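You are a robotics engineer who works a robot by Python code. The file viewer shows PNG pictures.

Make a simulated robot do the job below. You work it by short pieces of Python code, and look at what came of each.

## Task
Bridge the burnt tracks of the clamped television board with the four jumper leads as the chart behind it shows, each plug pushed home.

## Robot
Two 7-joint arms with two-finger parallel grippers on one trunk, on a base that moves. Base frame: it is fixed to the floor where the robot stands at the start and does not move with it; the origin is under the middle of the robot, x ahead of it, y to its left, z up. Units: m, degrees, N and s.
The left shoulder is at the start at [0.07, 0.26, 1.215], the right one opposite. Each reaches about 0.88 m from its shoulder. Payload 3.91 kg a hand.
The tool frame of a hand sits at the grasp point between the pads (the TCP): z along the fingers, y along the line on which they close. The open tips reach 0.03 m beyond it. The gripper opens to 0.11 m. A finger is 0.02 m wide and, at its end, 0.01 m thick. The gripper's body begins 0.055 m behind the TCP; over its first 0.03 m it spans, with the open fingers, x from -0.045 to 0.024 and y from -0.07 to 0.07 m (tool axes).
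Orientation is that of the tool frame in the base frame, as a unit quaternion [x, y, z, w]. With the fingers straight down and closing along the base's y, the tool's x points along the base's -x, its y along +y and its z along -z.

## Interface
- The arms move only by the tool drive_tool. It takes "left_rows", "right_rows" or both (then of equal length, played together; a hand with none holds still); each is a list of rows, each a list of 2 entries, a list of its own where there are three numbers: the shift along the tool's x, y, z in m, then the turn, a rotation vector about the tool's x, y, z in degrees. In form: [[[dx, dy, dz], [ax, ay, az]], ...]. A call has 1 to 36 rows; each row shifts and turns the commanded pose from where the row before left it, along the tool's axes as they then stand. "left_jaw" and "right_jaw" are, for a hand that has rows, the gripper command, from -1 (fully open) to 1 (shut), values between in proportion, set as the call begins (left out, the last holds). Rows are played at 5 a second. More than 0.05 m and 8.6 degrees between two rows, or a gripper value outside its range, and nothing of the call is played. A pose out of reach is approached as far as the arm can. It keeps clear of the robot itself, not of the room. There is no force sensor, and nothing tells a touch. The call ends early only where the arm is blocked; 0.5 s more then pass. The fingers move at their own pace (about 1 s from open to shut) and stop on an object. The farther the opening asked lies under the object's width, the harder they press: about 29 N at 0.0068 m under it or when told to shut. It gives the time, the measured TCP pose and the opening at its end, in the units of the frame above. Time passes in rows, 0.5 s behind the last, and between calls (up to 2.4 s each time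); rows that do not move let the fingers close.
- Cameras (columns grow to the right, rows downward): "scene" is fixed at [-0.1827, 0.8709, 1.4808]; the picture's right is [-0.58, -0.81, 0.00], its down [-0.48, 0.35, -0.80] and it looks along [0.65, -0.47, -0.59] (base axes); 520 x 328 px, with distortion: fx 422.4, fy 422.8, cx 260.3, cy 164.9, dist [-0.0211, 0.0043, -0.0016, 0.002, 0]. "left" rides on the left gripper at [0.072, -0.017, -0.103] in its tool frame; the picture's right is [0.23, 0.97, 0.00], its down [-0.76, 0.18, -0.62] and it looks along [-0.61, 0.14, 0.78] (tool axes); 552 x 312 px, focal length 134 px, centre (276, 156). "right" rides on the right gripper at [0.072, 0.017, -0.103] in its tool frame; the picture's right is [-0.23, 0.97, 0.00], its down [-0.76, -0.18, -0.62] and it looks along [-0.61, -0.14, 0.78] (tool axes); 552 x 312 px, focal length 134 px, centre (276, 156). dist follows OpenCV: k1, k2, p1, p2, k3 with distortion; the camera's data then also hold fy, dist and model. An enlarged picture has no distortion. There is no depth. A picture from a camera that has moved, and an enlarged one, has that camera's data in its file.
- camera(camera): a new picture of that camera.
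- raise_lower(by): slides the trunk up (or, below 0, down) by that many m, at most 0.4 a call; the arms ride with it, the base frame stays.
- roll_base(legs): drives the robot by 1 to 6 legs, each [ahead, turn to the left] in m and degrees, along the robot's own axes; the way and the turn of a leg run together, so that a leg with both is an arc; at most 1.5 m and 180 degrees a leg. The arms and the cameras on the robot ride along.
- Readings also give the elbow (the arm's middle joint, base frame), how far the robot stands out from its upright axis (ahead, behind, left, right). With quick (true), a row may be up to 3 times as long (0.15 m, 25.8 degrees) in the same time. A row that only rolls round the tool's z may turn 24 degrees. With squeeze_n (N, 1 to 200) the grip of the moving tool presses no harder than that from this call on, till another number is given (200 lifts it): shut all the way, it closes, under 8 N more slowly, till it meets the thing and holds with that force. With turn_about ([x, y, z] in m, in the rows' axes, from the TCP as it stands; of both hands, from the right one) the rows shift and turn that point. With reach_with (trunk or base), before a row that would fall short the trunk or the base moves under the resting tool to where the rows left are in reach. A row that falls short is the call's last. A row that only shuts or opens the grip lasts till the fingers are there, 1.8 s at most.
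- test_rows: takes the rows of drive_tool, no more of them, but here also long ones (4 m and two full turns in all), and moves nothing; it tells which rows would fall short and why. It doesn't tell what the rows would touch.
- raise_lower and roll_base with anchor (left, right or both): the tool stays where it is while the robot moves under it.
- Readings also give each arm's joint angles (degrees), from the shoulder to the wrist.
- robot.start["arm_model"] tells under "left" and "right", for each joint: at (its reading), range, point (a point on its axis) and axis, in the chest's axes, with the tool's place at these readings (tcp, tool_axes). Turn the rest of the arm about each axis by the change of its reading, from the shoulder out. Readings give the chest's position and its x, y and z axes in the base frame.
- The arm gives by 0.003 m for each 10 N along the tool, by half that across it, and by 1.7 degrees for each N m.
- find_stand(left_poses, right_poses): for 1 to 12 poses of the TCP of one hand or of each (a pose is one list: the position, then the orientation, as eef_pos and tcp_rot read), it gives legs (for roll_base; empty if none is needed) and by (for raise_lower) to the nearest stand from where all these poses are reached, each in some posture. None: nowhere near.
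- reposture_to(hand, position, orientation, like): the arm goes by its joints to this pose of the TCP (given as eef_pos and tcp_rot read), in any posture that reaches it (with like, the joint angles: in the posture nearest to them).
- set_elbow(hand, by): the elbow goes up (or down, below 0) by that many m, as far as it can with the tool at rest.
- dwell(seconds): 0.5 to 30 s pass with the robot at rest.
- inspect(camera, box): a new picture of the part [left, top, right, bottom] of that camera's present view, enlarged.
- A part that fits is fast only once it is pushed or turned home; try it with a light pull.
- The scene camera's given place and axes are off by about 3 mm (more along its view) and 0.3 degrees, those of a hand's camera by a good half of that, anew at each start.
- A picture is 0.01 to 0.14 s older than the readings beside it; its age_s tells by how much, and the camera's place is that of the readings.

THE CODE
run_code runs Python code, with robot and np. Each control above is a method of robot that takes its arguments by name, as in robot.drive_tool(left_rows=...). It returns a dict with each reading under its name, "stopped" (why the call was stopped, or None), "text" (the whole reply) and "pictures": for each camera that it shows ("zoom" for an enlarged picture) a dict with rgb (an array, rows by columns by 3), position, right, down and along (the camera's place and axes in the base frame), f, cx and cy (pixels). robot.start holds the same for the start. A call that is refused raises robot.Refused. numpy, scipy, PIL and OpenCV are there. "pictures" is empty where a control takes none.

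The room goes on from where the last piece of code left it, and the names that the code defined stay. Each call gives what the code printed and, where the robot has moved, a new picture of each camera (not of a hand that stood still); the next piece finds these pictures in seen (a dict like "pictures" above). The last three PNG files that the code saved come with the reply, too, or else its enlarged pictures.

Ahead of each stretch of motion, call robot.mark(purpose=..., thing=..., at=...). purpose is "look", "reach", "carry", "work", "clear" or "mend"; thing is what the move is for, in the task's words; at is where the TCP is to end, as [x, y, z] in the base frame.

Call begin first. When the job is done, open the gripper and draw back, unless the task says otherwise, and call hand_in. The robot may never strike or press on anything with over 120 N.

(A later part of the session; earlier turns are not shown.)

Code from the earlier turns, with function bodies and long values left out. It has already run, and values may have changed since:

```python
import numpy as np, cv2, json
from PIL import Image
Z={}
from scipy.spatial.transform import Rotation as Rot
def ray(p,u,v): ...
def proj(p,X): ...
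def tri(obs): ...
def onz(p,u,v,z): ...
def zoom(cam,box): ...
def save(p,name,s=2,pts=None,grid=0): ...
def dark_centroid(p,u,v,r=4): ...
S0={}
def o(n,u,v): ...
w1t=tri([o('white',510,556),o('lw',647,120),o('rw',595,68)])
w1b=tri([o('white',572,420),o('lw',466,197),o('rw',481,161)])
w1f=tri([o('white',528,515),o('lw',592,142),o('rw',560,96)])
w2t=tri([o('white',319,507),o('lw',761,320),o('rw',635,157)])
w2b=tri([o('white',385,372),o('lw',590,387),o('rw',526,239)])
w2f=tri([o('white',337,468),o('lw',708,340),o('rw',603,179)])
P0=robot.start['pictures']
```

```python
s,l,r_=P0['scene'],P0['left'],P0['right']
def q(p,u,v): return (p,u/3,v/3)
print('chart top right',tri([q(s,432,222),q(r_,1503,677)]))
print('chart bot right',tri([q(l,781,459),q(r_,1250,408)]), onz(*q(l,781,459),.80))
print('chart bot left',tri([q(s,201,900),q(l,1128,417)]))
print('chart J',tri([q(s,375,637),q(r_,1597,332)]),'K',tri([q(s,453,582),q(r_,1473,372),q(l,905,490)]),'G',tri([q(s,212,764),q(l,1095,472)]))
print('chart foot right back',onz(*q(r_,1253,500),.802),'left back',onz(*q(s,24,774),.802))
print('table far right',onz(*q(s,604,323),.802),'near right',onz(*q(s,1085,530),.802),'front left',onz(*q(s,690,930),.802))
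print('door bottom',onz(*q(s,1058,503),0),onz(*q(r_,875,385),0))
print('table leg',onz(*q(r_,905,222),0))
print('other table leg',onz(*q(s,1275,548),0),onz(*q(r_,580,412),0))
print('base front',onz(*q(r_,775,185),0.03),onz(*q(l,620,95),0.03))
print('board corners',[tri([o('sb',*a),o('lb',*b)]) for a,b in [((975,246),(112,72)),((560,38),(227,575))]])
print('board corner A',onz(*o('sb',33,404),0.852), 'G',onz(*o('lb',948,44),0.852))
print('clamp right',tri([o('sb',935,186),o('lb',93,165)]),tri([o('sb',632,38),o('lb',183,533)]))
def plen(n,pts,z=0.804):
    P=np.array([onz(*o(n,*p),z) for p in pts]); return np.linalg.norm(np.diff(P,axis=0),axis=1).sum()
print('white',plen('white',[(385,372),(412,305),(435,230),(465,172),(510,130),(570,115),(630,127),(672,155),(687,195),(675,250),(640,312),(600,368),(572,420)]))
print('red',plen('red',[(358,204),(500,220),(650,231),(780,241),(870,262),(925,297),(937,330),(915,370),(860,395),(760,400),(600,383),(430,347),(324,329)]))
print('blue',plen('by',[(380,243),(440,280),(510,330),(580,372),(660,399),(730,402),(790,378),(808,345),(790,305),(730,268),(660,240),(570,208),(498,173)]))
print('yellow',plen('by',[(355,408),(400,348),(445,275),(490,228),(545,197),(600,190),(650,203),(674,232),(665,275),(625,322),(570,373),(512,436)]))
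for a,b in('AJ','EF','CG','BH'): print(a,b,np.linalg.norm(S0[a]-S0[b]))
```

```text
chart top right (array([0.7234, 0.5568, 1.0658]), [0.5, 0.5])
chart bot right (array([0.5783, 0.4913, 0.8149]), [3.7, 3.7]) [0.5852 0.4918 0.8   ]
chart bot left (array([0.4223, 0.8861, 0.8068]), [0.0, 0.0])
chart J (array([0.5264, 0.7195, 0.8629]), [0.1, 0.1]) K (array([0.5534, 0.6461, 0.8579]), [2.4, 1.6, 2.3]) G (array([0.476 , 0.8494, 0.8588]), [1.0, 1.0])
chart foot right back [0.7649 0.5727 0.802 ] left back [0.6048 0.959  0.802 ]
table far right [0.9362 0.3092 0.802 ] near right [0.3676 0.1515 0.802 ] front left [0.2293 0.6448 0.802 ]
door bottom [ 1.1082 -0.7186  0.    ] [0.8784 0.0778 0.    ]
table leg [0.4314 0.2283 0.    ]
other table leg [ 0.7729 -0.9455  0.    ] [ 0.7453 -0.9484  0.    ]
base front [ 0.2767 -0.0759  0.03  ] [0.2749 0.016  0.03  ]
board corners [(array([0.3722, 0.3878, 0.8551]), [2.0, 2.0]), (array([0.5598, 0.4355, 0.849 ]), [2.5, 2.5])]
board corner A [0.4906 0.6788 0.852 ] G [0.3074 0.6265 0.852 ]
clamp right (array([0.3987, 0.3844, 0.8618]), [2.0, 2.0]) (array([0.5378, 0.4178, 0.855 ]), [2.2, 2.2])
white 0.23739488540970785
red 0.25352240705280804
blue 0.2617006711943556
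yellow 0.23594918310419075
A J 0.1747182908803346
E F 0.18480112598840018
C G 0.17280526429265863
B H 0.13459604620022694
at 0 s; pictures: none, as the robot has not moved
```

```python
from scipy.optimize import least_squares
AM=robot.start['arm_model']
def rodr(a,th):
    K=np.array([[0,-a[2],a[1]],[a[2],0,-a[0]],[-a[1],a[0],0]]); return np.eye(3)+np.sin(th)*K+(1-np.cos(th))*K@K
_M={h:dict(at=np.array(m['at']),pt=np.array(m['point']),ax=np.array(m['axis'])/np.linalg.norm(m['axis'],axis=1)[:,None],tcp=np.array(m['tcp']),R=np.array(m['tool_axes']).T,rng=np.array(m['range'])) for h,m in AM.items()}
def fk(h,qd):
    m=_M[h]; R=np.eye(3); t=np.zeros(3); pts=[];axs=[]
    for i in range(7):
        pts.append(R@m['pt'][i]+t); axs.append(R@m['ax'][i])
        Ri=rodr(m['ax'][i],np.radians(qd[i]-m['at'][i])); ti=m['pt'][i]-Ri@m['pt'][i]
        t=R@ti+t; R=R@Ri
    return R@m['tcp']+t, R@m['R'], np.array(pts), np.array(axs)
def ik(h,p,R,q0,iters=80,center=0.3):
    m=_M[h]; lo,hi=m['rng'].T; mid=(lo+hi)/2; half=(hi-lo)/2; qd=np.array(q0,float)
    for it in range(iters):
        P,Rr,pts,axs=fk(h,qd)
        e=np.r_[p-P,0.25*Rot.from_matrix(R@Rr.T).as_rotvec()]
        J=np.vstack([np.cross(axs,P-pts).T,0.25*axs.T])
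        Ji=J.T@np.linalg.inv(J@J.T+1e-4*np.eye(6))
        g=-((qd-mid)/half)**5/np.radians(half)*center
        dq=Ji@e+((np.eye(7)-np.linalg.pinv(J)@J)@g if it<iters-10 else 0)
        dq*=min(1,0.3/(np.abs(dq).max()+1e-9))
        qd=np.clip(qd+np.degrees(dq),lo,hi)
    P,Rr,pts,axs=fk(h,qd)
    err=np.linalg.norm(np.r_[p-P,0.25*Rot.from_matrix(R@Rr.T).as_rotvec()])
    return qd,err,np.min(np.minimum(qd-lo,hi-qd)),pts[3]
UP=np.array([0,0,1.])
def hd(a): a=np.radians(a); return np.array([np.cos(a),np.sin(a),0])
def frame(z,x):
    z=z/np.linalg.norm(z); x=x-z*(x@z); x/=np.linalg.norm(x); return np.c_[x,np.cross(z,x),z]
def Rpick(a,t=37):
    t=np.radians(t); return frame(np.cos(t)*hd(a)-np.sin(t)*UP, np.sin(t)*hd(a)+np.cos(t)*UP)
def Rins(a,t=37):
    t=np.radians(t); return frame(np.sin(t)*hd(a)-np.cos(t)*UP, -np.cos(t)*hd(a)-np.sin(t)*UP)
CC=np.array([-0.007,0,0.026])
def pose(c,R): return np.array(c)-R@CC,R
KP=[('right','pickB',pose([0.842,0.371,0.807],Rpick(18))),('right','pickW',pose([0.389,0.303,0.807],Rpick(121))),
    ('right','pickR',pose([0.596,0.344,0.807],Rpick(44))),('right','pickY',pose([0.708,0.436,0.807],Rpick(128)))]
for h,k,a in [('right','J',70),('right','F',90),('right','C',110),('right','B',110),('left','A',-10),('left','E',-25),('left','G',-10),('left','H',-5)]:
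    KP.append((h,k,pose(S0[k]+[0,0,0.012],Rins(a))))
def tochest(b,p,R):
    Rb=Rot.from_euler('z',b[2],degrees=True).as_matrix(); return Rb.T@(p-np.array([b[0],b[1],b[3]])),Rb.T@R
seeds={'left':[_M['left']['at'],[40,60,0,80,0,40,0],[40,40,30,80,-40,40,120],[40,40,30,80,40,-40,-120]],'right':[_M['right']['at'],[40,60,0,80,0,40,0],[40,40,-30,80,40,40,-120],[40,40,-30,80,-40,-40,120]]}
def evalb(b,verbose=True):
    out=[]
    for h,n,(p,R) in KP:
        pc,Rc=tochest(b,p,R); best=None
        for s_ in seeds[h]:
            qd,err,mg,el=ik(h,pc,Rc,s_,50)
            sc=mg if err<0.002 else -err*1000
            if best is None or sc>best[0]: best=(sc,qd,el)
        out.append(best[0])
        if verbose: print(h,n,round(best[0],1),np.round(best[1]),np.round(best[2],2))
    return np.round(out)
import time; t0=time.time()
evalb([0.08,0.10,35,1.12]); print(time.time()-t0)
```

```text
right pickB 44.3 [ 66.  21. -68.  72. -38. -65. -70.] [ 0.41 -0.37 -0.14]
right pickW 13.2 [  55.   38.  -73.  131.  -47.  -19. -107.] [ 0.33 -0.47 -0.18]
right pickR 22.9 [  34.   24.  -59.  121.   10.  -85. -133.] [ 0.28 -0.39 -0.29]
right pickY 30.4 [  84.   12. -117.   35.  -23.   62. -123.] [ 0.44 -0.31 -0.05]
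right J 4.5 [  43.  -11.  -68.  111.   40. -111.    4.] [ 0.33 -0.16 -0.26]
right F 27.4 [ 94.  11. -96. 113. -57. -24. 131.] [ 0.45 -0.3   0.02]
right C 29.8 [ 88.   9. -88.  83. -54.  -1.  88.] [ 0.45 -0.29 -0.01]
right B 20.9 [ 88.  -2. -87.  65. -55.   2.  82.] [ 0.45 -0.22 -0.01]
left A 26.6 [ 84.  49. -82. 102. -57.  -7.  95.] [ 0.34  0.52 -0.02]
left E 26.6 [ 84.  56. -82. 106. -57.   4.  81.] [ 0.31  0.56 -0.02]
left G 17.0 [ 80.  64. -77. 127. -60. -12. 104.] [ 0.26  0.59 -0.03]
left H 7.7 [-56. 136.  36. 136. -23. -25. 123.] [0.32 0.51 0.14]
2.870823860168457
at 0 s; pictures: none, as the robot has not moved
```

```python
print([n for h,n,_ in KP])
for b in ([0,0,35,1.05],[0,0,50,1.05],[0.05,0.02,40,1.12],[0.05,0.02,50,1.12],[0.08,0.03,40,1.2],[0.08,0.03,50,1.2],[0.1,0.0,45,1.15],[0.1,0.03,55,1.15],[0.12,0.0,55,1.2],[0.08,0.08,45,1.2]):
    print(b,evalb(b,False))
for h in('left','right'):
    print(h,np.round(fk(h,np.zeros(7))[2],3),np.round(fk(h,np.zeros(7))[3],2),np.round(fk(h,np.zeros(7))[1],2))
print(robot.find_stand(left_poses=[list(p)+list(Rot.from_matrix(R).as_quat()) for h,n,(p,R) in KP if h=='left'],right_poses=[list(p)+list(Rot.from_matrix(R).as_quat()) for h,n,(p,R) in KP if h=='right']))
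```

```text
['pickB', 'pickW', 'pickR', 'pickY', 'J', 'F', 'C', 'B', 'A', 'E', 'G', 'H']
[0, 0, 35, 1.05] [  9.  34.  28. -81.  12.  26.  10. -32.  26.  27.  24.  24.]
[0, 0, 50, 1.05] [ 46.  19.  24. -20.  11.  26.  26.  25.  26.  31.  28.  27.]
[0.05, 0.02, 40, 1.12] [ 38.  24.  33. -27.  15.  27.  27.  11.  28.  29.  27.  26.]
[0.05, 0.02, 50, 1.12] [45. 15. 25. 29.  7. 26. 28. 26. 28. 30. 28. 28.]
[0.08, 0.03, 40, 1.2] [ 38.  29.  39. -23.  13.  31.  27.  12.  30.  32.  29.  28.]
[0.08, 0.03, 50, 1.2] [49. 21. 31. 31. 16. 30. 29. 29. 30. 32. 30. 29.]
[0.1, 0.0, 45, 1.15] [44. 21. 29. 26.  8. 29. 28. 16. 29. 31. 28. 27.]
[0.1, 0.03, 55, 1.15] [40.  9. 19. 42.  7. 25. 29. 28. 29. 31. 29. 29.]
[0.12, 0.0, 55, 1.2] [42. 19. 26. 42. 15. 34. 29. 29. 31. 33. 30. 29.]
[0.08, 0.08, 45, 1.2] [49. 18. 28. 36. 16. 29. 30. 29. 30. 31. 29. 25.]
left [[ 0.07   0.188  0.   ]
 [ 0.07   0.26   0.   ]
 [ 0.07   0.26  -0.113]
 [ 0.101  0.26  -0.378]
 [ 0.07   0.26  -0.61 ]
 [ 0.07   0.26  -0.688]
 [ 0.07   0.26  -0.743]] [[ 0. -1. -0.]
 [ 1. -0.  0.]
 [-0. -0.  1.]
 [ 0. -1. -0.]
 [ 1.  0.  0.]
 [ 0. -1. -0.]
 [-0. -0.  1.]] [[-1. -0.  0.]
 [-0.  1.  0.]
 [-0.  0. -1.]]
right [[ 0.07  -0.188  0.   ]
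 [ 0.07  -0.26  -0.   ]
 [ 0.07  -0.26  -0.114]
 [ 0.101 -0.26  -0.378]
 [ 0.07  -0.26  -0.61 ]
 [ 0.07  -0.26  -0.688]
 [ 0.07  -0.26  -0.743]] [[ 0. -1. -0.]
 [-1. -0. -0.]
 [ 0.  0. -1.]
 [ 0. -1. -0.]
 [-1. -0. -0.]
 [ 0. -1. -0.]
 [ 0.  0. -1.]] [[-1. -0.  0.]
 [-0.  1.  0.]
 [-0.  0. -1.]]
{'stopped': None, 'text': 'legs: [[0.0, 26.6], [0.1677, 0.0], [0.0, 33.4]]\nby: 0.0', 'legs': [[0.0, 26.6], [0.1677, 0.0], [0.0, 33.4]], 'by': 0.0, 'pictures': {}}
at 0 s; pictures: scene
```

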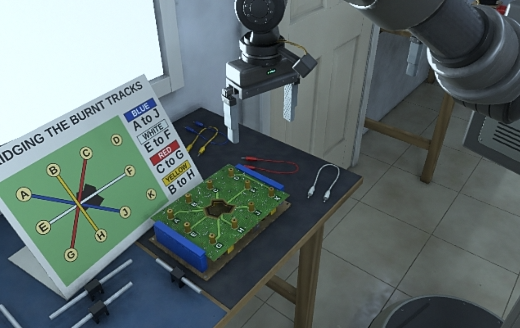

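```python
SIZE={'scene':(520,328),'left':(552,312),'right':(552,312)}
def cam(c): return robot.camera(camera=c)['pictures'][c]
def look(c,X,k=6,p=None):
    p=p or cam(c); W,H=SIZE[c]; u,v=proj(p,X); w,h=W/k,H/k
    l=min(max(u-w/2,0),W-w); t=min(max(v-h/2,0),H-h)
    return zoom(c,[l,t,l+w,t+h])
def find_hole(z,X,tol=0.006):
    # dark dot inside a gold ring near the projection of X
    u,v=proj(z,X); d=(np.array(X)-z['position']); s=z['f']/(d@z['along'])
    im=z['rgb'].astype(float); H,W=im.shape[:2]
    if not(8<u<W-8 and 8<v<H-8): return None
    g=im.mean(2); gold=(im[...,0]-im[...,2])
    th=np.linspace(0,2*np.pi,16,endpoint=False)
    ring=lambda r:np.array([proj(z,np.array(X)+r*np.array([np.cos(a),np.sin(a),0]))-[u,v] for a in th])
    r0,r1,r2=ring(0.0011),ring(0.0029),ring(0.0050)
    n=int(tol*s)+1; uu,vv=np.meshgrid(u+np.arange(-n,n+1),v+np.arange(-n,n+1))
    samp=lambda A,r:np.array([cv2.remap(A.astype(np.float32),(uu+a-.5).astype(np.float32),(vv+b-.5).astype(np.float32),cv2.INTER_LINEAR,borderMode=cv2.BORDER_REPLICATE) for a,b in r])
    sc=samp(g,r1).mean(0)-samp(g,r0).mean(0)*1.5+np.percentile(samp(gold,r2),20,axis=0)
    i=np.unravel_index(np.argmax(sc),sc.shape); u1,v1=uu[i],vv[i]
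    A=np.linalg.lstsq(np.c_[np.cos(th),np.sin(th)],r1,rcond=None)[0].T; Ai=np.linalg.inv(A)
    jj,ii=np.meshgrid(np.arange(W)+.5,np.arange(H)+.5)
    for it in range(4):
        e=np.hypot(Ai[0,0]*(jj-u1)+Ai[0,1]*(ii-v1),Ai[1,0]*(jj-u1)+Ai[1,1]*(ii-v1)); m=e<1.0
        if m.sum()<4: return None
        t_=(g[m].min()+np.percentile(g[m],90))/2; w=np.clip(t_-g,0,None)*m
        if w.sum()==0: return None
        u1,v1=(w*jj).sum()/w.sum(),(w*ii).sum()/w.sum()
    return u1,v1,sc[i]
VIEWS=[]
def survey(c,S=None,keys='ABCDEFGHJK',tol=0.006,show=None,minsc=40):
    S=S or S0; p=cam(c); W,H=SIZE[c]; out={}; zs=[]; tiles=[]
    for k in keys:
        if (S[k]-p['position'])@p['along']<0.03: continue
        u,v=proj(p,S[k])
        if not(3<u<W-3 and 3<v<H-3): continue
        z=None
        for z_ in zs:
            a,b=proj(z_,S[k])
            if 35<a<W-35 and 35<b<H-35: z=z_
        if z is None: z=look(c,S[k],6,p); zs.append(z)
        f=find_hole(z,S[k],tol)
        if f is None: continue
        ok=f[2]>minsc
        if ok: out[k]=((f[0]-z['cx'])/z['f'],(f[1]-z['cy'])/z['f'])
        t=cv2.getRectSubPix(np.ascontiguousarray(z['rgb']),(60,60),(f[0]-.5,f[1]-.5)); t=cv2.resize(t,None,fx=2.5,fy=2.5,interpolation=cv2.INTER_CUBIC)
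        cv2.drawMarker(t,(75,75),(255,0,255),cv2.MARKER_CROSS,7,1); cv2.putText(t,'%s %d'%(k,f[2]),(2,14),0,0.5,(255,255,255) if ok else (255,0,0),1); tiles.append(t)
    V=dict(cam=c,pos=np.array(p['position']),R=np.c_[p['right'],p['down'],p['along']],obs=out)
    V['tiles']=np.hstack(tiles+[np.zeros((150,150,3),np.uint8)]*(10-len(tiles)))
    return V
vs=[survey(c) for c in('scene','left','right')]
Image.fromarray(np.vstack([v['tiles'] for v in vs])).save('t.png')
VIEWS+=vs
z=look('scene',S0['H']); save(z,'a.png',2)
z=look('left',[0.33,0.44,1.09],3); save(z,'b.png',2)
```

```text
at 0 s; pictures: t.png, a.png, b.png
```

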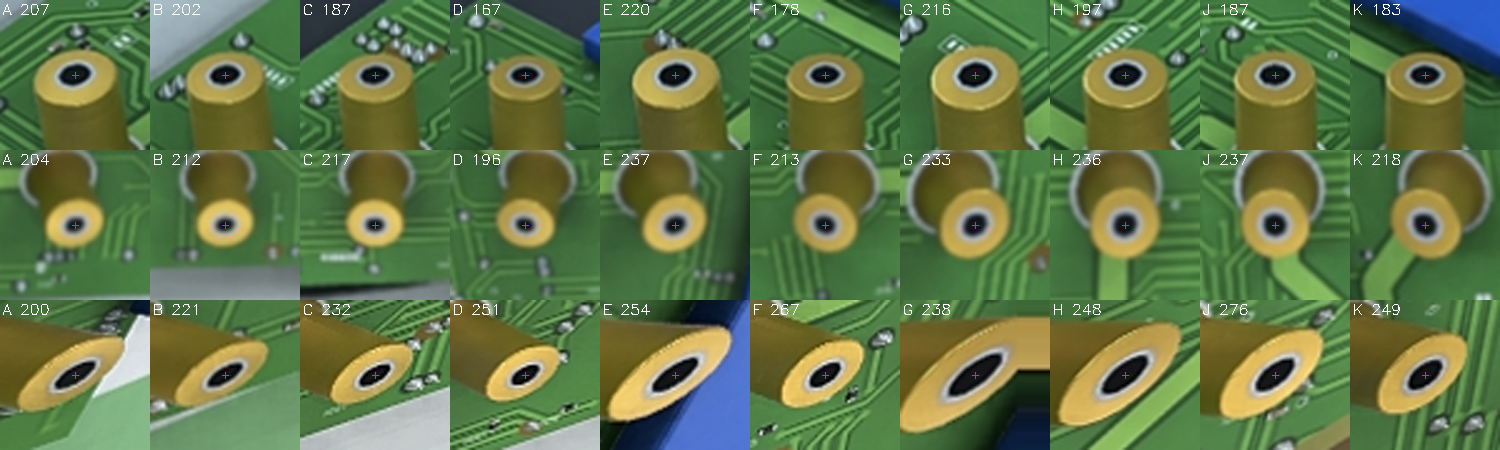

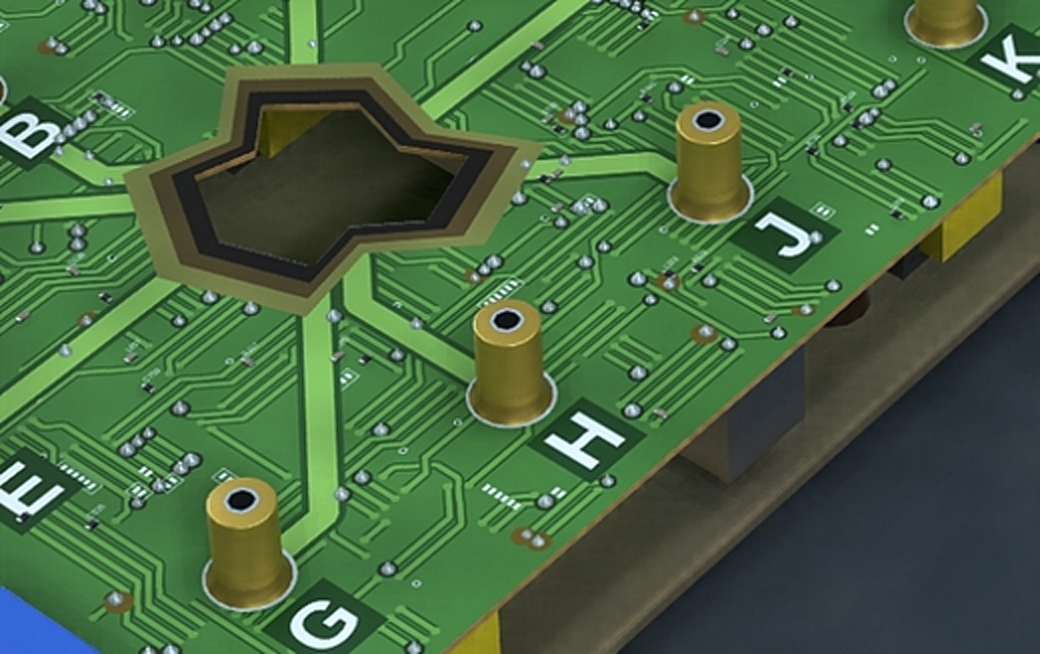

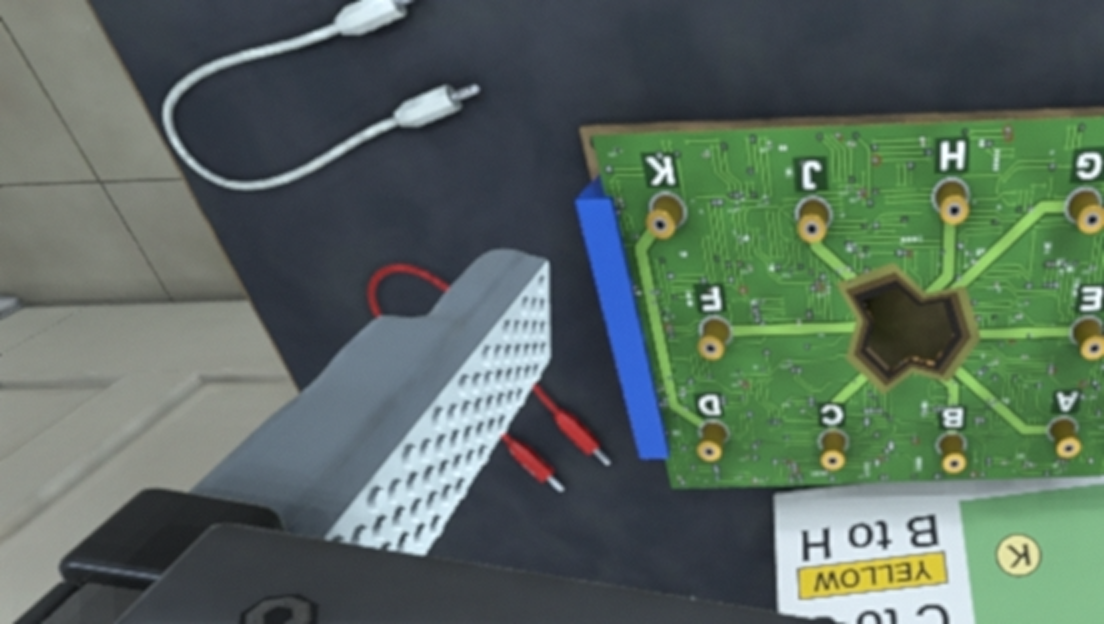

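```python
KEYS='ABCDEFGHJK'
CE={c:np.zeros(6) for c in SIZE}   # camera error, camera axes: shift, rotvec
def corr(pos,R,e): return pos+R@e[:3], R@Rot.from_rotvec(e[3:]).as_matrix()
def bundle(verbose=True,vp=0.0005,vr=0.08):
    global S,CE
    hv=[v for v in VIEWS if v['cam']!='scene']
    x0=np.r_[np.array([S0[k][:2] for k in KEYS]).ravel(),0.871,np.zeros(18),np.zeros(6*len(hv))]
    def un(x):
        S={k:np.r_[x[2*i:2*i+2],x[20]] for i,k in enumerate(KEYS)}
        C={c:x[21+6*i:27+6*i] for i,c in enumerate(('scene','left','right'))}
        return S,C,x[39:].reshape(-1,6)
    def res(x):
        S,C,N=un(x); r=[]; j=0
        for v in VIEWS:
            pos,R=corr(v['pos'],v['R'],C[v['cam']])
            if v['cam']!='scene': pos,R=corr(pos,R,N[j]); j+=1
            f=2530 if v['cam']=='scene' else 800
            for k,(a,b) in v['obs'].items():
                d=R.T@(S[k]-pos); r+=[(d[0]/d[2]-a)*f/0.3,(d[1]/d[2]-b)*f/0.3]
        r+=list(C['scene'][:3]/[0.003,0.003,0.005])+list(C['scene'][3:]/np.radians(0.3))
        for c in('left','right'): r+=list(C[c][:3]/0.0017)+list(C[c][3:]/np.radians(0.17))
        r+=list((N[:,:3]/vp).ravel())+list((N[:,3:]/np.radians(vr)).ravel())
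        return np.array(r)
    sol=least_squares(res,x0,loss='soft_l1',f_scale=2,x_scale=0.001)
    S,CE,N=un(sol.x)
    for v,n in zip(hv,N): v['n']=n
    if verbose:
        nobs=2*sum(len(v['obs']) for v in VIEWS); print('rms px',np.sqrt(np.mean(sol.fun[:nobs]**2))*0.3)
        for c in CE: print(c,np.round(CE[c][:3]*1000,2),np.round(np.degrees(CE[c][3:]),3))
        for v,n in zip(hv,N): print('  view',v['cam'],np.round(v['R']@n[:3]*1000,2),np.round(np.degrees(n[3:]),3),len(v['obs']))
        print({k:np.round(S[k],4).tolist() for k in KEYS})
bundle()
def fix(p,c,n=None):
    pos,R=corr(np.array(p['position']),np.c_[p['right'],p['down'],p['along']],CE[c])
    if n is not None: pos,R=corr(pos,R,n)
    q_=dict(p); q_.update(position=pos,right=R[:,0],down=R[:,1],along=R[:,2]); return q_
def tcp(r,h): return np.array(r[h+'_eef_pos']),Rot.from_quat(r[h+'_tcp_rot']).as_matrix()
for h in('left','right'):
    p,R=tcp(robot.start,h); c=cam(h)
    print(h,'cam in tool',R.T@(c['position']-p),(R.T@np.c_[c['right'],c['down'],c['along']]).T)
    tl=[]
    for sg in(-1,1):
        z=look(h,p+R@[0,sg*0.055,0.025],6,c)
        pts=[proj(fix(z,h),p+R@[x,sg*0.055,zz]) for x in(-0.01,0.01) for zz in(0.03,0.02)]
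        im=z['rgb'].copy()
        for a in pts: cv2.drawMarker(im,(int(a[0]),int(a[1])),(255,0,255),cv2.MARKER_CROSS,9,1)
        tl.append(im)
    save(np.hstack(tl),h+'f.png',1.4)
```

```text
rms px 0.04395430306790501
scene [ 0.26 -0.99 -2.24] [-0.119  0.264  0.372]
left [ 0.15 -0.6  -1.45] [-0.044 -0.016  0.007]
right [0.51 0.33 1.87] [ 0.001 -0.018 -0.057]
  view left [-0.11 -0.01  0.06] [-0.01  -0.003  0.002] 10
  view right [ 0.12  0.02 -0.09] [ 0.    -0.004 -0.012] 10
{'A': [0.4656, 0.6385, 0.8706], 'B': [0.4889, 0.5827, 0.8706], 'C': [0.5019, 0.5189, 0.8706], 'D': [0.5111, 0.454, 0.8706], 'E': [0.4082, 0.6283, 0.8706], 'F': [0.4505, 0.4481, 0.8706], 'G': [0.3509, 0.6026, 0.8706], 'H': [0.3607, 0.5431, 0.8706], 'J': [0.3827, 0.4848, 0.8706], 'K': [0.3959, 0.42, 0.8706]}
left cam in tool [ 0.0714 -0.0161 -0.1026] [[ 0.2296  0.9732  0.0014]
 [-0.7606  0.1804 -0.6236]
 [-0.6071  0.1422  0.7817]]
right cam in tool [ 0.0746  0.0161 -0.1045] [[-0.2301  0.9731  0.0003]
 [-0.7607 -0.1797 -0.6237]
 [-0.607  -0.1438  0.7816]]
at 0 s; pictures: leftf.png, rightf.png
```

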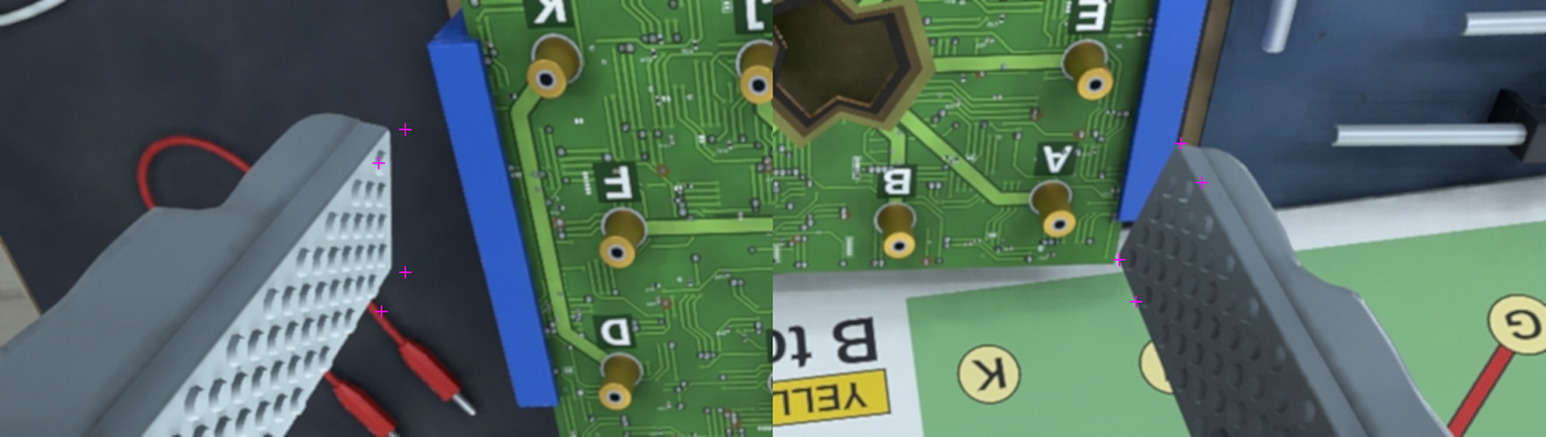

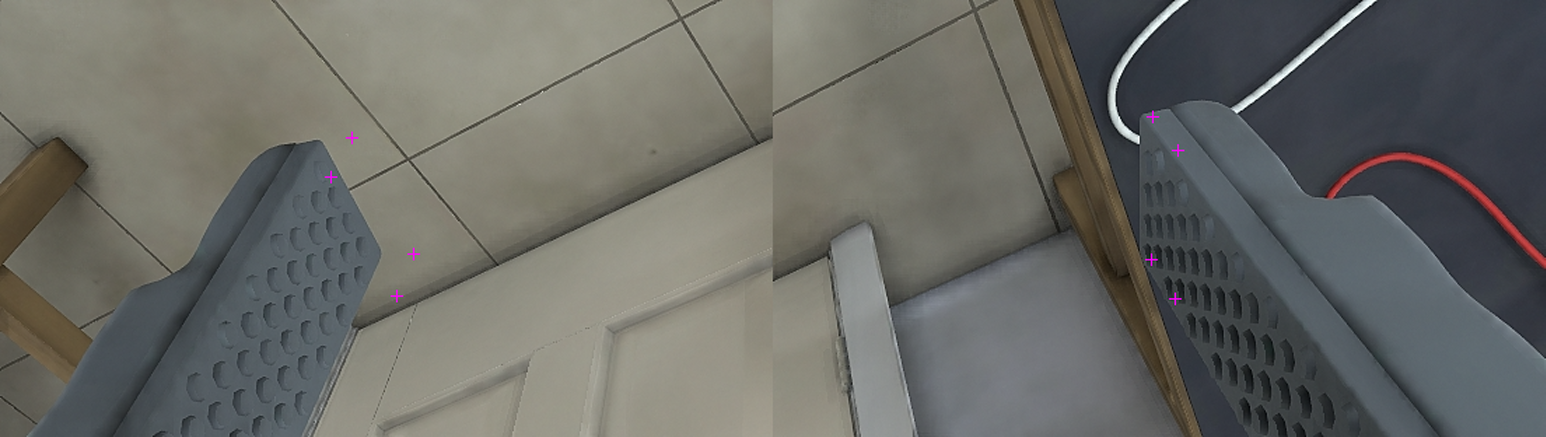

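```python
FZ={}
for h in('left','right'):
    p,R=tcp(robot.start,h); c=cam(h); tl=[]
    for sg in(-1,1):
        z=look(h,p+R@[0,sg*0.055,0.03],6,c); FZ[h,sg]=z
        u,v=proj(z,p+R@[0,sg*0.055,0.03]); u0,v0=int(u)-80,int(v)-80; z['o']=(u0,v0)
        tl.append(z['rgb'][v0:v0+160,u0:u0+160])
    im=np.hstack(tl); im=(255*(im/255.)**0.7).astype(np.uint8)
    save(im,h+'f.png',4)
```

```text
at 0 s; pictures: leftf.png, rightf.png
```

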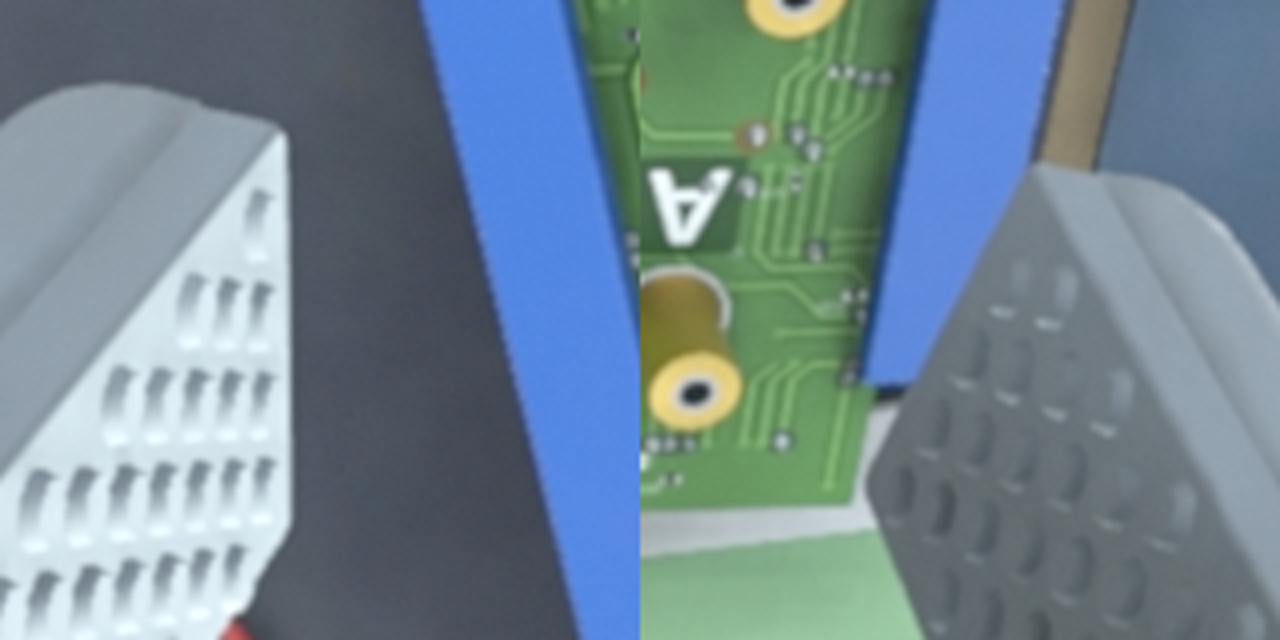

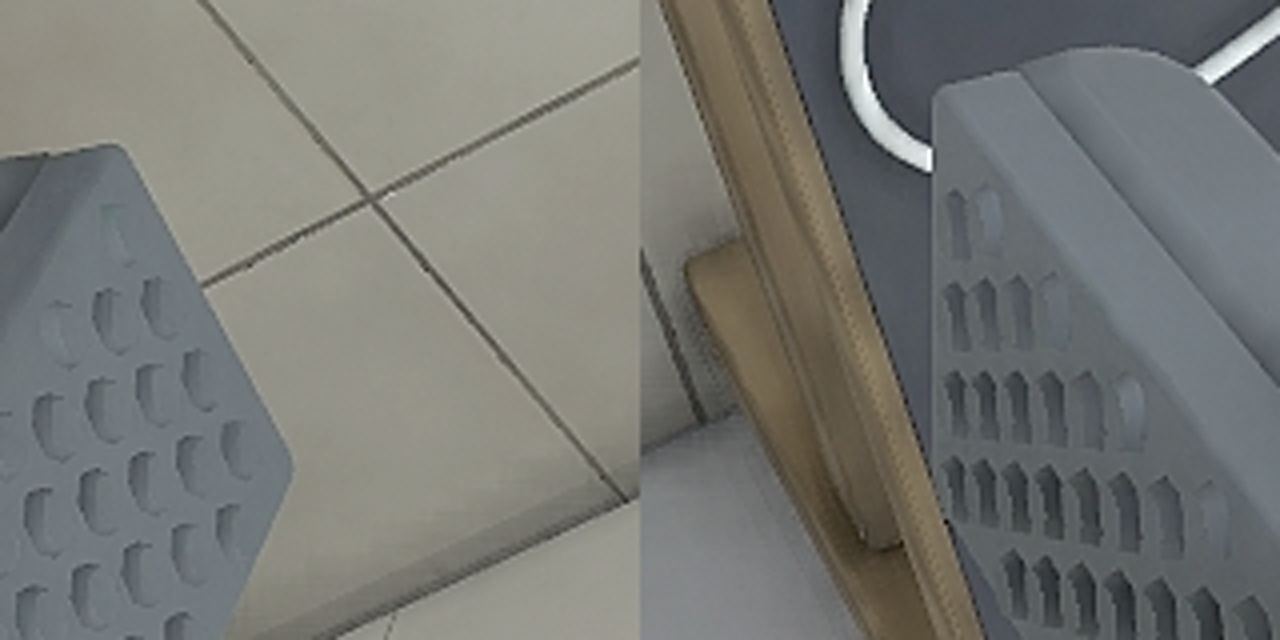

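```python
FC={('left',-1):[(287,122),(292,527)],('left',1):[(396,160),(224,488)],('right',-1):[(122,141),(297,467)],('right',1):[(292,86),(293,497)]}
CT0={}
for h in('left','right'):
    p,R=tcp(robot.start,h); c=FZ[h,1]; CT0[h]=(R.T@(c['position']-p),R.T@np.c_[c['right'],c['down'],c['along']])
def fres(x,free):
    r=[]
    for i,h in enumerate(('left','right')):
        pos=CT0[h][0]+x[6*i:6*i+3]; R=CT0[h][1]@Rot.from_rotvec(x[6*i+3:6*i+6]).as_matrix()
        for sg in(-1,1):
            z=FZ[h,sg]
            for sx,(u,v) in zip((1,-1),FC[h,sg]):
                d=R.T@(np.array([sx*(0.01+x[12]),sg*(0.055+x[13]),0.03+x[14]])-pos)
                r+=[(z['cx']+z['f']*d[0]/d[2]-(z['o'][0]+u/4))/0.7,(z['cy']+z['f']*d[1]/d[2]-(z['o'][1]+v/4))/0.7]
        r+=list(x[6*i:6*i+3]/0.002)+list(x[6*i+3:6*i+6]/np.radians(0.17))
    return np.r_[r,x[12]/0.001,x[13]/free,x[14]/free]
for free in(0.0001,0.001):
    so=least_squares(fres,np.zeros(15),args=(free,),x_scale=0.001)
    print(np.round(so.fun,1)); x=so.x
    for i,h in enumerate(('left','right')): print(h,CT0[h][0]+x[6*i:6*i+3],'d',x[6*i:6*i+3]*1000,'in cam',CT0[h][1].T@x[6*i:6*i+3]*1000,np.degrees(x[6*i+3:6*i+6]))
    print(x[12:]*1000)
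```

```text
[ 0.2  0.  -0.2 -0.1  0.   0.1 -0.  -0.1  0.1  0.5  0.5  0.  -0.   0.4 -0.5 -0.4  0.9  0.7 -0.1  0.5 -0.2 -0.8 -1.9  1.2  2.2 -0.1  0.5 -0.9 -0.3  0.4 -0.1]
left [ 0.0715 -0.0152 -0.1017] d [0.1805 0.9648 0.9169] in cam [ 0.9817 -0.535   0.7443] [ 0.0044 -0.0011  0.0647]
right [ 0.0707  0.0185 -0.1001] d [-3.8969  2.3837  4.3441] in cam [ 3.218  -0.1736  5.4178] [-0.0161  0.0932 -0.1522]
[-0.296   0.0423 -0.0132]
[ 0.2 -0.  -0.2 -0.1  0.1  0.2  0.  -0.   0.6  0.4 -0.6  0.   0.   0.4 -0.6 -0.4  0.9  0.7 -0.   0.5 -0.1 -0.8 -1.4  1.3  1.1 -0.1  0.5 -0.9 -0.2  0.9 -0.2]
left [ 0.0726 -0.0154 -0.1039] d [ 1.2583  0.7223 -1.2723] in cam [ 0.9902 -0.0334 -1.6557] [0.0023 0.0029 0.0653]
right [ 0.0717  0.0188 -0.1023] d [-2.8307  2.6753  2.1785] in cam [3.2557 0.3138 3.0361] [-0.0185  0.0896 -0.1527]
[-0.1506  0.8771 -0.2266]
at 0 s; pictures: none, as the robot has not moved
```

```python
CT={h:(CT0[h][0]+x[6*i:6*i+3],CT0[h][1]@Rot.from_rotvec(x[6*i+3:6*i+6]).as_matrix()) for i,h in enumerate(('left','right'))}
FINGER_CE={h:np.r_[CT0[h][1].T@x[6*i:6*i+3],x[6*i+3:6*i+6]] for i,h in enumerate(('left','right'))}
robot.mark(purpose='reach',thing='blue jumper lead',at=[0.255,0.315,1.123])
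st=robot.roll_base(legs=[[0.105,50]])
print(st['text'])
for h in('left','right'):
    p,R=tcp(st,h); c=cam(h); print(h,'cam in tool',R.T@(c['position']-p),(R.T@np.c_[c['right'],c['down'],c['along']]).T)
```

```text
clock: 2.8
left_eef_pos: [-0.0745, 0.6144, 1.1191]
left_tcp_rot: [-0.423, 0.906, 0.0, 0.0]
left_gripper_width: 0.1098
left_joint angles: [-0.1, 124.5, 3.7, 127.0, -70.0, 28.9, 133.4]
left_elbow: [-0.2789, 0.485, 1.4299]
right_eef_pos: [0.2558, 0.3146, 1.1231]
right_tcp_rot: [-0.423, 0.906, 0.0, 0.0]
right_gripper_width: 0.11
right_joint angles: [117.3, -8.0, -78.7, 115.9, -83.7, 27.2, -141.8]
right_elbow: [0.4839, 0.2328, 1.391]
trunk travel left (down, up): [-0.725, 0.215]
robot x, y, heading: [0.0924, 0.0404, 50.0]
stands out: [0.48, 0.284, 0.654, 0.325]
chest position: [0.0939, 0.0422, 1.2141]
chest axes: [[0.6432, 0.7657, -0.0001], [-0.7657, 0.6432, 0.0004], [0.0004, -0.0001, 1.0]]
left cam in tool [ 0.0706 -0.0166 -0.1019] [[ 0.2263  0.974   0.0002]
 [-0.7614  0.177  -0.6236]
 [-0.6075  0.1409  0.7818]]
right cam in tool [ 0.0726  0.0166 -0.1033] [[-0.2289  0.9735 -0.0014]
 [-0.7613 -0.18   -0.6229]
 [-0.6067 -0.1415  0.7822]]
at 3 s; pictures: scene, right, left
```

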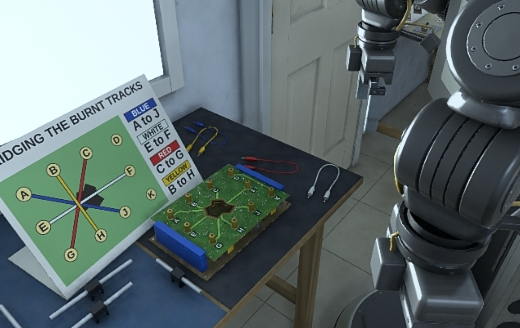

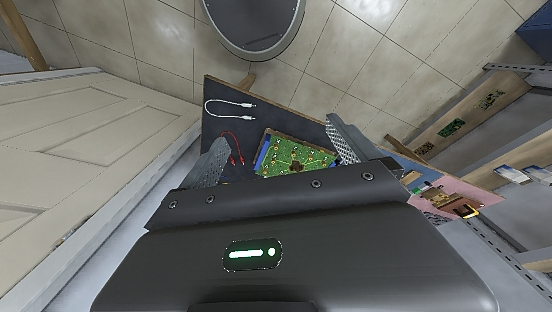

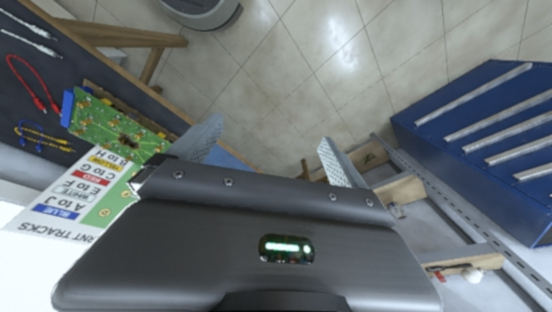

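```python
vs=[survey(c,S) for c in('left','right')]
Image.fromarray(np.vstack([v['tiles'] for v in vs])).save('t.png')
VIEWS+=vs
bundle()
Z['lby']=look('left',[0.78,0.40,0.807],6); save(Z['lby'],'a.png',2)
```

```text
rms px 0.05144774868278526
scene [-0.28 -0.9  -0.98] [-0.113  0.285  0.399]
left [ 0.95 -0.53 -1.59] [-0.052 -0.05   0.018]
right [ 1.99 -0.4   1.14] [ 0.027 -0.072 -0.054]
  view left [-0.11  0.01 -0.1 ] [-0.    -0.004  0.014] 10
  view right [ 0.28  0.14 -0.09] [-0.029  0.014  0.011] 10
  view left [-0.04  0.01  0.18] [-0.011 -0.007 -0.01 ] 8
  view right [-0.14 -0.16 -0.01] [ 0.036 -0.03  -0.023] 6
{'A': [0.4649, 0.6387, 0.8715], 'B': [0.4881, 0.5829, 0.8715], 'C': [0.5011, 0.5193, 0.8715], 'D': [0.5102, 0.4546, 0.8715], 'E': [0.4077, 0.6285, 0.8715], 'F': [0.4498, 0.4488, 0.8715], 'G': [0.3506, 0.6029, 0.8715], 'H': [0.3603, 0.5436, 0.8715], 'J': [0.3821, 0.4854, 0.8715], 'K': [0.3953, 0.4208, 0.8715]}
at 3 s; pictures: t.png, a.png
```

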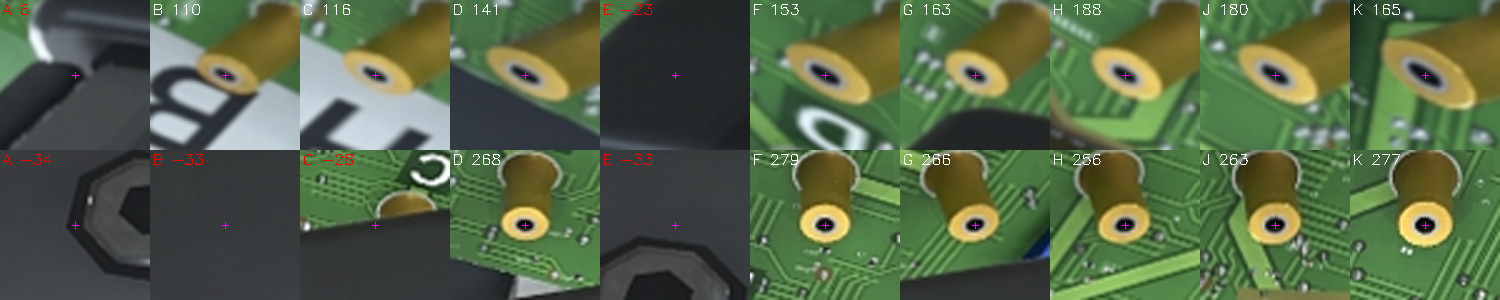

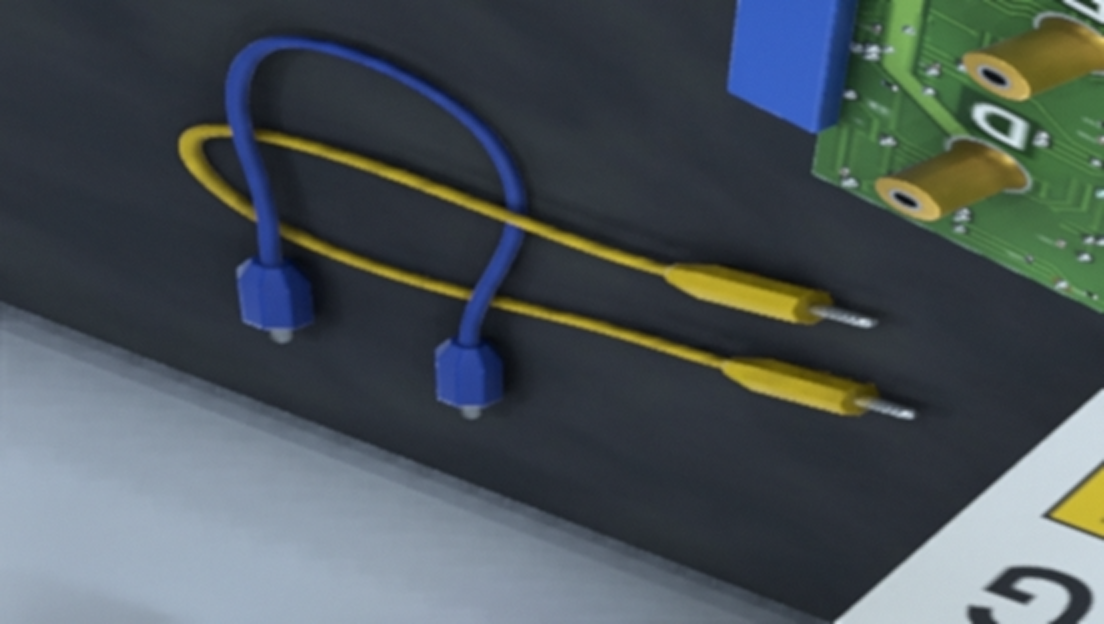

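```python
bundle(vp=0.00008,vr=0.01)
CAMOF={'sb':'scene','by':'scene','red':'scene','white':'scene','lw':'left','lr':'left','lb':'left','lby':'left','rw':'right','rb':'right'}
def o(n,u,v): return (fix(Z[n],CAMOF[n]),u/2,v/2)
for nm,obs in dict(w1t=[('white',510,556),('lw',647,120),('rw',595,68)],w1b=[('white',572,420),('lw',466,197),('rw',481,161)],w1f=[('white',528,515),('lw',592,142),('rw',560,96)],
   w2t=[('white',319,507),('lw',761,320),('rw',635,157)],w2b=[('white',385,372),('lw',590,387),('rw',526,239)],w2f=[('white',337,468),('lw',708,340),('rw',603,179)],
   r1t=[('red',133,184),('lr',627,529)],r1b=[('red',358,204),('lr',513,424)],r2b=[('red',324,329),('lr',617,365),('rw',637,526)],
   y2t=[('by',429,557),('lby',876,323)],y2b=[('by',512,436),('lby',668,272)],b2b=[('by',498,173),('lby',269,262)],b1b=[('by',380,243),('lby',468,342)],
   corner=[('white',962,256),('rw',172,217)]).items():
    print(nm,tri([o(*a) for a in obs]))
print(FINGER_CE)
```

```text
rms px 0.11640222482564992
scene [-0.29 -1.13 -1.98] [-0.125  0.276  0.418]
left [ 1.43 -0.66 -1.88] [-0.092 -0.065 -0.01 ]
right [ 1.99 -0.89  0.96] [-0.011 -0.066  0.019]
  view left [-0.05 -0.02 -0.02] [ 0.005 -0.003  0.006] 10
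  view right [0.05 0.02 0.03] [-0.008  0.004  0.003] 10
  view left [0.01 0.05 0.02] [-0.006  0.002 -0.006] 8
  view right [-0.02 -0.05 -0.04] [ 0.007 -0.004 -0.003] 6
{'A': [0.465, 0.6391, 0.8716], 'B': [0.4882, 0.5833, 0.8716], 'C': [0.5012, 0.5196, 0.8716], 'D': [0.5103, 0.4549, 0.8716], 'E': [0.4078, 0.6289, 0.8716], 'F': [0.4498, 0.449, 0.8716], 'G': [0.3505, 0.6033, 0.8716], 'H': [0.3602, 0.5439, 0.8716], 'J': [0.3821, 0.4857, 0.8716], 'K': [0.3952, 0.421, 0.8716]}
w1t (array([0.3412, 0.3025, 0.8087]), [0.2, 0.4, 0.4])
w1b (array([0.3635, 0.2647, 0.8109]), [0.3, 1.0, 0.7])
w1f (array([0.3478, 0.2913, 0.8093]), [0.1, 0.5, 0.5])
w2t (array([0.3756, 0.3233, 0.8084]), [0.1, 0.1, 0.0])
w2b (array([0.3972, 0.2859, 0.8113]), [0.1, 0.7, 0.8])
w2f (array([0.3816, 0.3124, 0.8094]), [0.4, 0.8, 0.8])
r1t (array([0.6079, 0.3612, 0.8085]), [0.0, 0.0])
r1b (array([0.5778, 0.3293, 0.8075]), [0.3, 0.3])
r2b (array([0.5481, 0.3592, 0.8097]), [0.6, 0.6, 0.2])
y2t (array([0.6868, 0.4534, 0.8076]), [0.3, 0.3])
y2b (array([0.7124, 0.4175, 0.8111]), [0.4, 0.4])
b2b (array([0.8147, 0.3622, 0.8104]), [0.0, 0.0])
b1b (array([0.805 , 0.4001, 0.8095]), [0.1, 0.1])
corner (array([0.3588, 0.1504, 0.803 ]), [0.8, 0.8])
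{'left': array([ 0.001 , -0.    , -0.0017,  0.    ,  0.0001,  0.0011]), 'right': array([ 0.0033,  0.0003,  0.003 , -0.0003,  0.0016, -0.0027])}
at 3 s; pictures: none, as the robot has not moved
```

```python
from scipy.interpolate import PchipInterpolator
def Rof(w,psi):
    return Rot.from_rotvec(np.radians(np.cross(np.r_[w,0],UP))).as_matrix()@frame(-UP,hd(psi))
def par(R,near=0):
    z=R[:,2]; b=np.degrees(np.arccos(np.clip(-z[2],-1,1))); n=np.hypot(z[0],z[1]); w=b*z[:2]/n if n>1e-9 else np.zeros(2)
    x=Rot.from_rotvec(np.radians(np.cross(np.r_[w,0],UP))).as_matrix().T@R[:,0]
    psi=np.degrees(np.arctan2(x[1],x[0])); return w,psi+360*np.round((near-psi)/360)
def hand(h,c=None):
    c=fix(c or cam(h),h); Rc=np.c_[c['right'],c['down'],c['along']]
    u,_,vt=np.linalg.svd(Rc@CT[h][1].T); R=u@vt
    return c['position']-R@CT[h][0],R
PSI={'left':230.,'right':230.}
def state(h):
    p,R=hand(h); w,psi=par(R,PSI[h]); return np.r_[p+R@CC,w,psi]
def Wp(c,a,t=37,k=0): return np.r_[c,(90-t)*hd(a)[:2],a+360*k]
def Wi(c,a,t=37,k=0): return np.r_[c,t*hd(a)[:2],a+180+360*k]
def topose(s): R=Rof(s[3:5],s[5]); return s[:3]-R@CC,R
def plan(paths,v=0.04,om=8.0,ramp=3,n=None):
    # paths: {hand: (knots, states)}; one common progress for both hands
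    ss=np.linspace(0,1,241); F={}; cost=np.zeros(240)
    for h,(kn,W) in paths.items():
        F[h]=PchipInterpolator(kn,np.array(W),axis=0) if len(W)>2 else (lambda s,W=W:np.array(W[0])+(np.array(W[1])-W[0])*s)
        Ps=[topose(F[h](s)) for s in ss]
        dp=np.linalg.norm(np.diff([p for p,_ in Ps],axis=0),axis=1)
        Rs=Rot.from_matrix([R for _,R in Ps]); dr=np.degrees((Rs[:-1].inv()*Rs[1:]).magnitude())
        cost=np.maximum(cost,np.maximum(dp/v,dr/om))
    cum=np.r_[0,np.cumsum(cost+1e-9)]; N=1
    while True:
        i=np.arange(N)+.5; wv=np.minimum(1,np.minimum(i,N-i)/ramp)
        if wv.sum()>=cum[-1] and N>=(n or 1): break
        N+=1
    s=np.interp(np.r_[0,np.cumsum(wv)]/wv.sum()*cum[-1],cum,ss); rows={}; sts={}
    for h in paths:
        sts[h]=np.array([F[h](x) for x in s]); Ps=[topose(x) for x in sts[h]]
        rows[h]=[[(R0.T@(p1-p0)).tolist(),np.degrees(Rot.from_matrix(R0.T@R1).as_rotvec()).tolist()] for (p0,R0),(p1,R1) in zip(Ps[:-1],Ps[1:])]
    return rows,sts
def test(rows):
    print(len(next(iter(rows.values()))),'rows:',robot.test_rows(**{h+'_rows':r for h,r in rows.items()})['text'])
def jawof(w): return float(1-2*w/0.11)
def go(rows,sts=None,jaw={},**kw):
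    global st
    a={h+'_rows':r for h,r in rows.items()}; a.update({h+'_jaw':j for h,j in jaw.items()})
    st=robot.drive_tool(**a,**kw)
    print('t',st['clock'],'stopped',st['stopped'])
    for h in rows:
        if sts is not None: PSI[h]=sts[h][-1][5]
        s=state(h); print(h,np.round(s[:3],4),np.round(s[3:],1),'err',np.round((s-sts[h][-1])*[1e3,1e3,1e3,1,1,1],1) if sts is not None else '','w',st[h+'_gripper_width'],'q',st[h+'_joint angles'])
    if st['stopped']: print(st['text'])
s0=state('right'); print(s0,state('left'),hand('right')[0]-st['right_eef_pos'],hand('left')[0]-st['left_eef_pos'])
goal=Wp([0.8327,0.368,0.809+0.05],18)
mid=(s0+goal)/2; mid[:3]=[0.56,0.30,1.03]
rows,sts=plan({'right':([0,0.5,1],[s0,mid,goal])}); test(rows)
```

```text
[  0.26     0.3193   1.0967  -0.106    0.0298 229.8984] [ -0.0694   0.6197   1.0923   0.0718   0.0688 229.8692] [-0.0002 -0.0007 -0.0004] [ 0.0005 -0.0001 -0.0008]
31 rows: every row is in reach
at 3 s; pictures: scene
```

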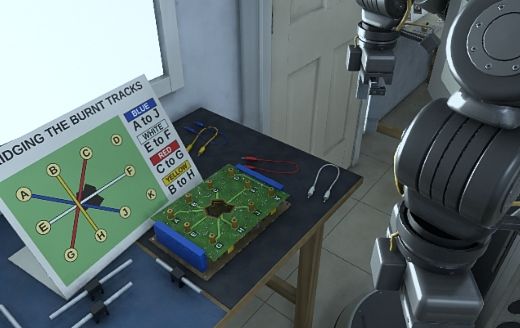

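```python
robot.mark(purpose='reach',thing='blue jumper lead',at=topose(goal)[0].tolist())
go(rows,sts,jaw={'right':jawof(0.032)})
Z['p']=look('right',[0.83,0.375,0.809],5); save(Z['p'],'a.png',2)
```

```text
t 9.5 stopped None
right [0.8336 0.3685 0.8597] [50.7 16.4 18. ] err [ 0.9  0.5  0.7  0.3 -0.  -0. ] w 0.0321 q [89.5, 25.0, -124.4, 77.5, -52.1, -46.5, -4.9]
at 10 s; pictures: scene, right, a.png
```

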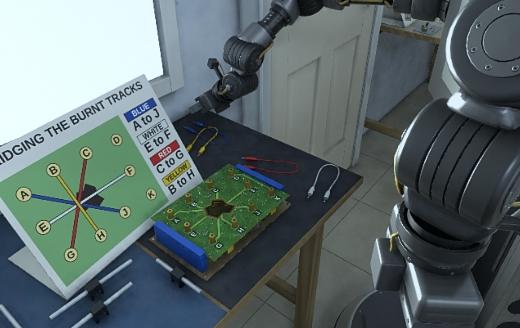

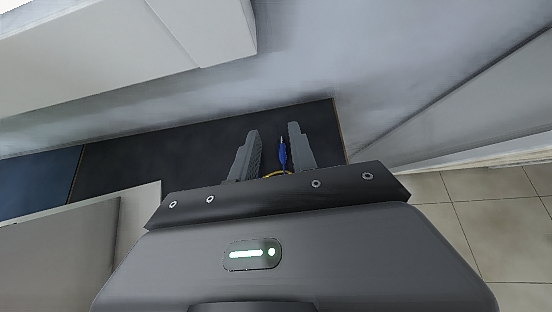

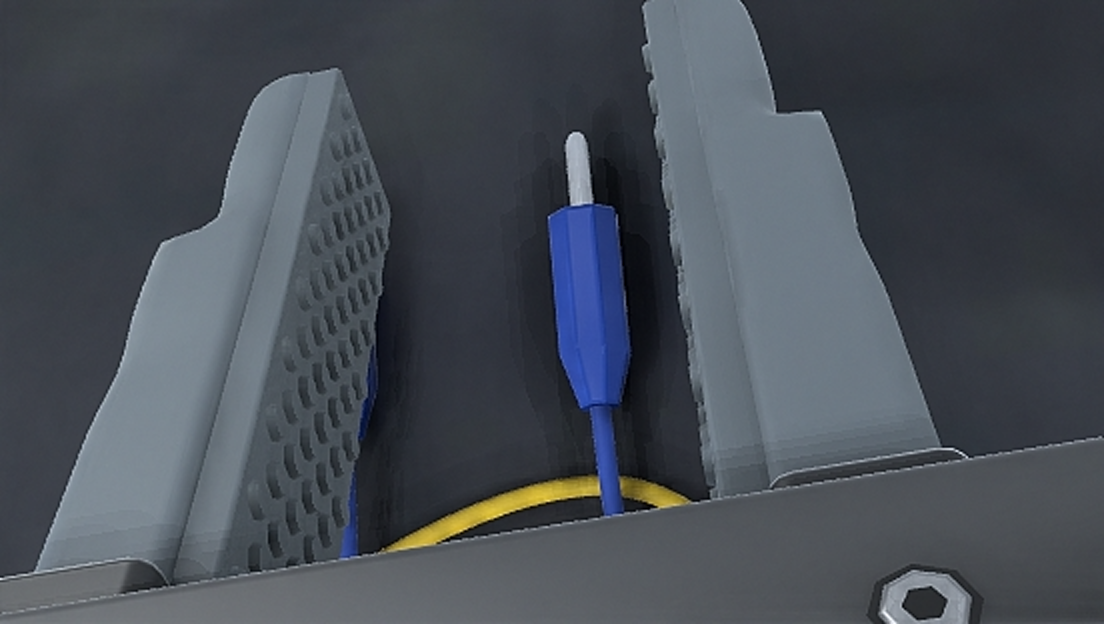

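```python
CAMOF['p']='right'
t_,e1=tri([o('p',575,131),o('by',369,119)]); b_,e2=tri([o('p',600,406),o('by',498,173),o('lby',269,262)])
print(t_,e1,b_,e2,np.linalg.norm(t_-b_))
for z in(0.809,0.810):
    P=[onz(*o('p',*a),z) for a in[(575,131),(582,212),(595,358),(600,406),(549,215),(617,211),(561,360),(631,355),(567,165),(589,165),(593,440),(615,440)]]
    d=P[0]-P[3]; print(z,P[0],P[3],'head',np.degrees(np.arctan2(d[1],d[0])),'len',[round(np.linalg.norm(P[0]-P[i])*1e3,1) for i in(1,2,3)],'widths',[round(np.linalg.norm(P[i]-P[i+1])*1e3,1) for i in(4,6,8,10)])
    d=(P[4]+P[5])/2-(P[6]+P[7])/2; print(np.degrees(np.arctan2(d[1],d[0])))
z=look('scene',[0.80,0.36,0.86],4); save(z,'b.png',2)
```

```text
[0.8595 0.3741 0.8086] [0.9, 0.9] [0.817  0.3623 0.8095] [1.7, 1.2, 0.5] 0.0441331932537504
0.809 [0.8601 0.3747 0.809 ] [0.818  0.3639 0.809 ] head 14.425852396282929 len [np.float64(13.3), np.float64(36.2), np.float64(43.4)] widths [np.float64(10.4), np.float64(10.4), np.float64(3.4), np.float64(3.2)]
14.369894025923601
0.81 [0.8597 0.3745 0.81  ] [0.8178 0.3637 0.81  ] head 14.425852396282929 len [np.float64(13.2), np.float64(36.0), np.float64(43.2)] widths [np.float64(10.4), np.float64(10.4), np.float64(3.4), np.float64(3.2)]
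14.369894025923493
at 10 s; pictures: b.png
```

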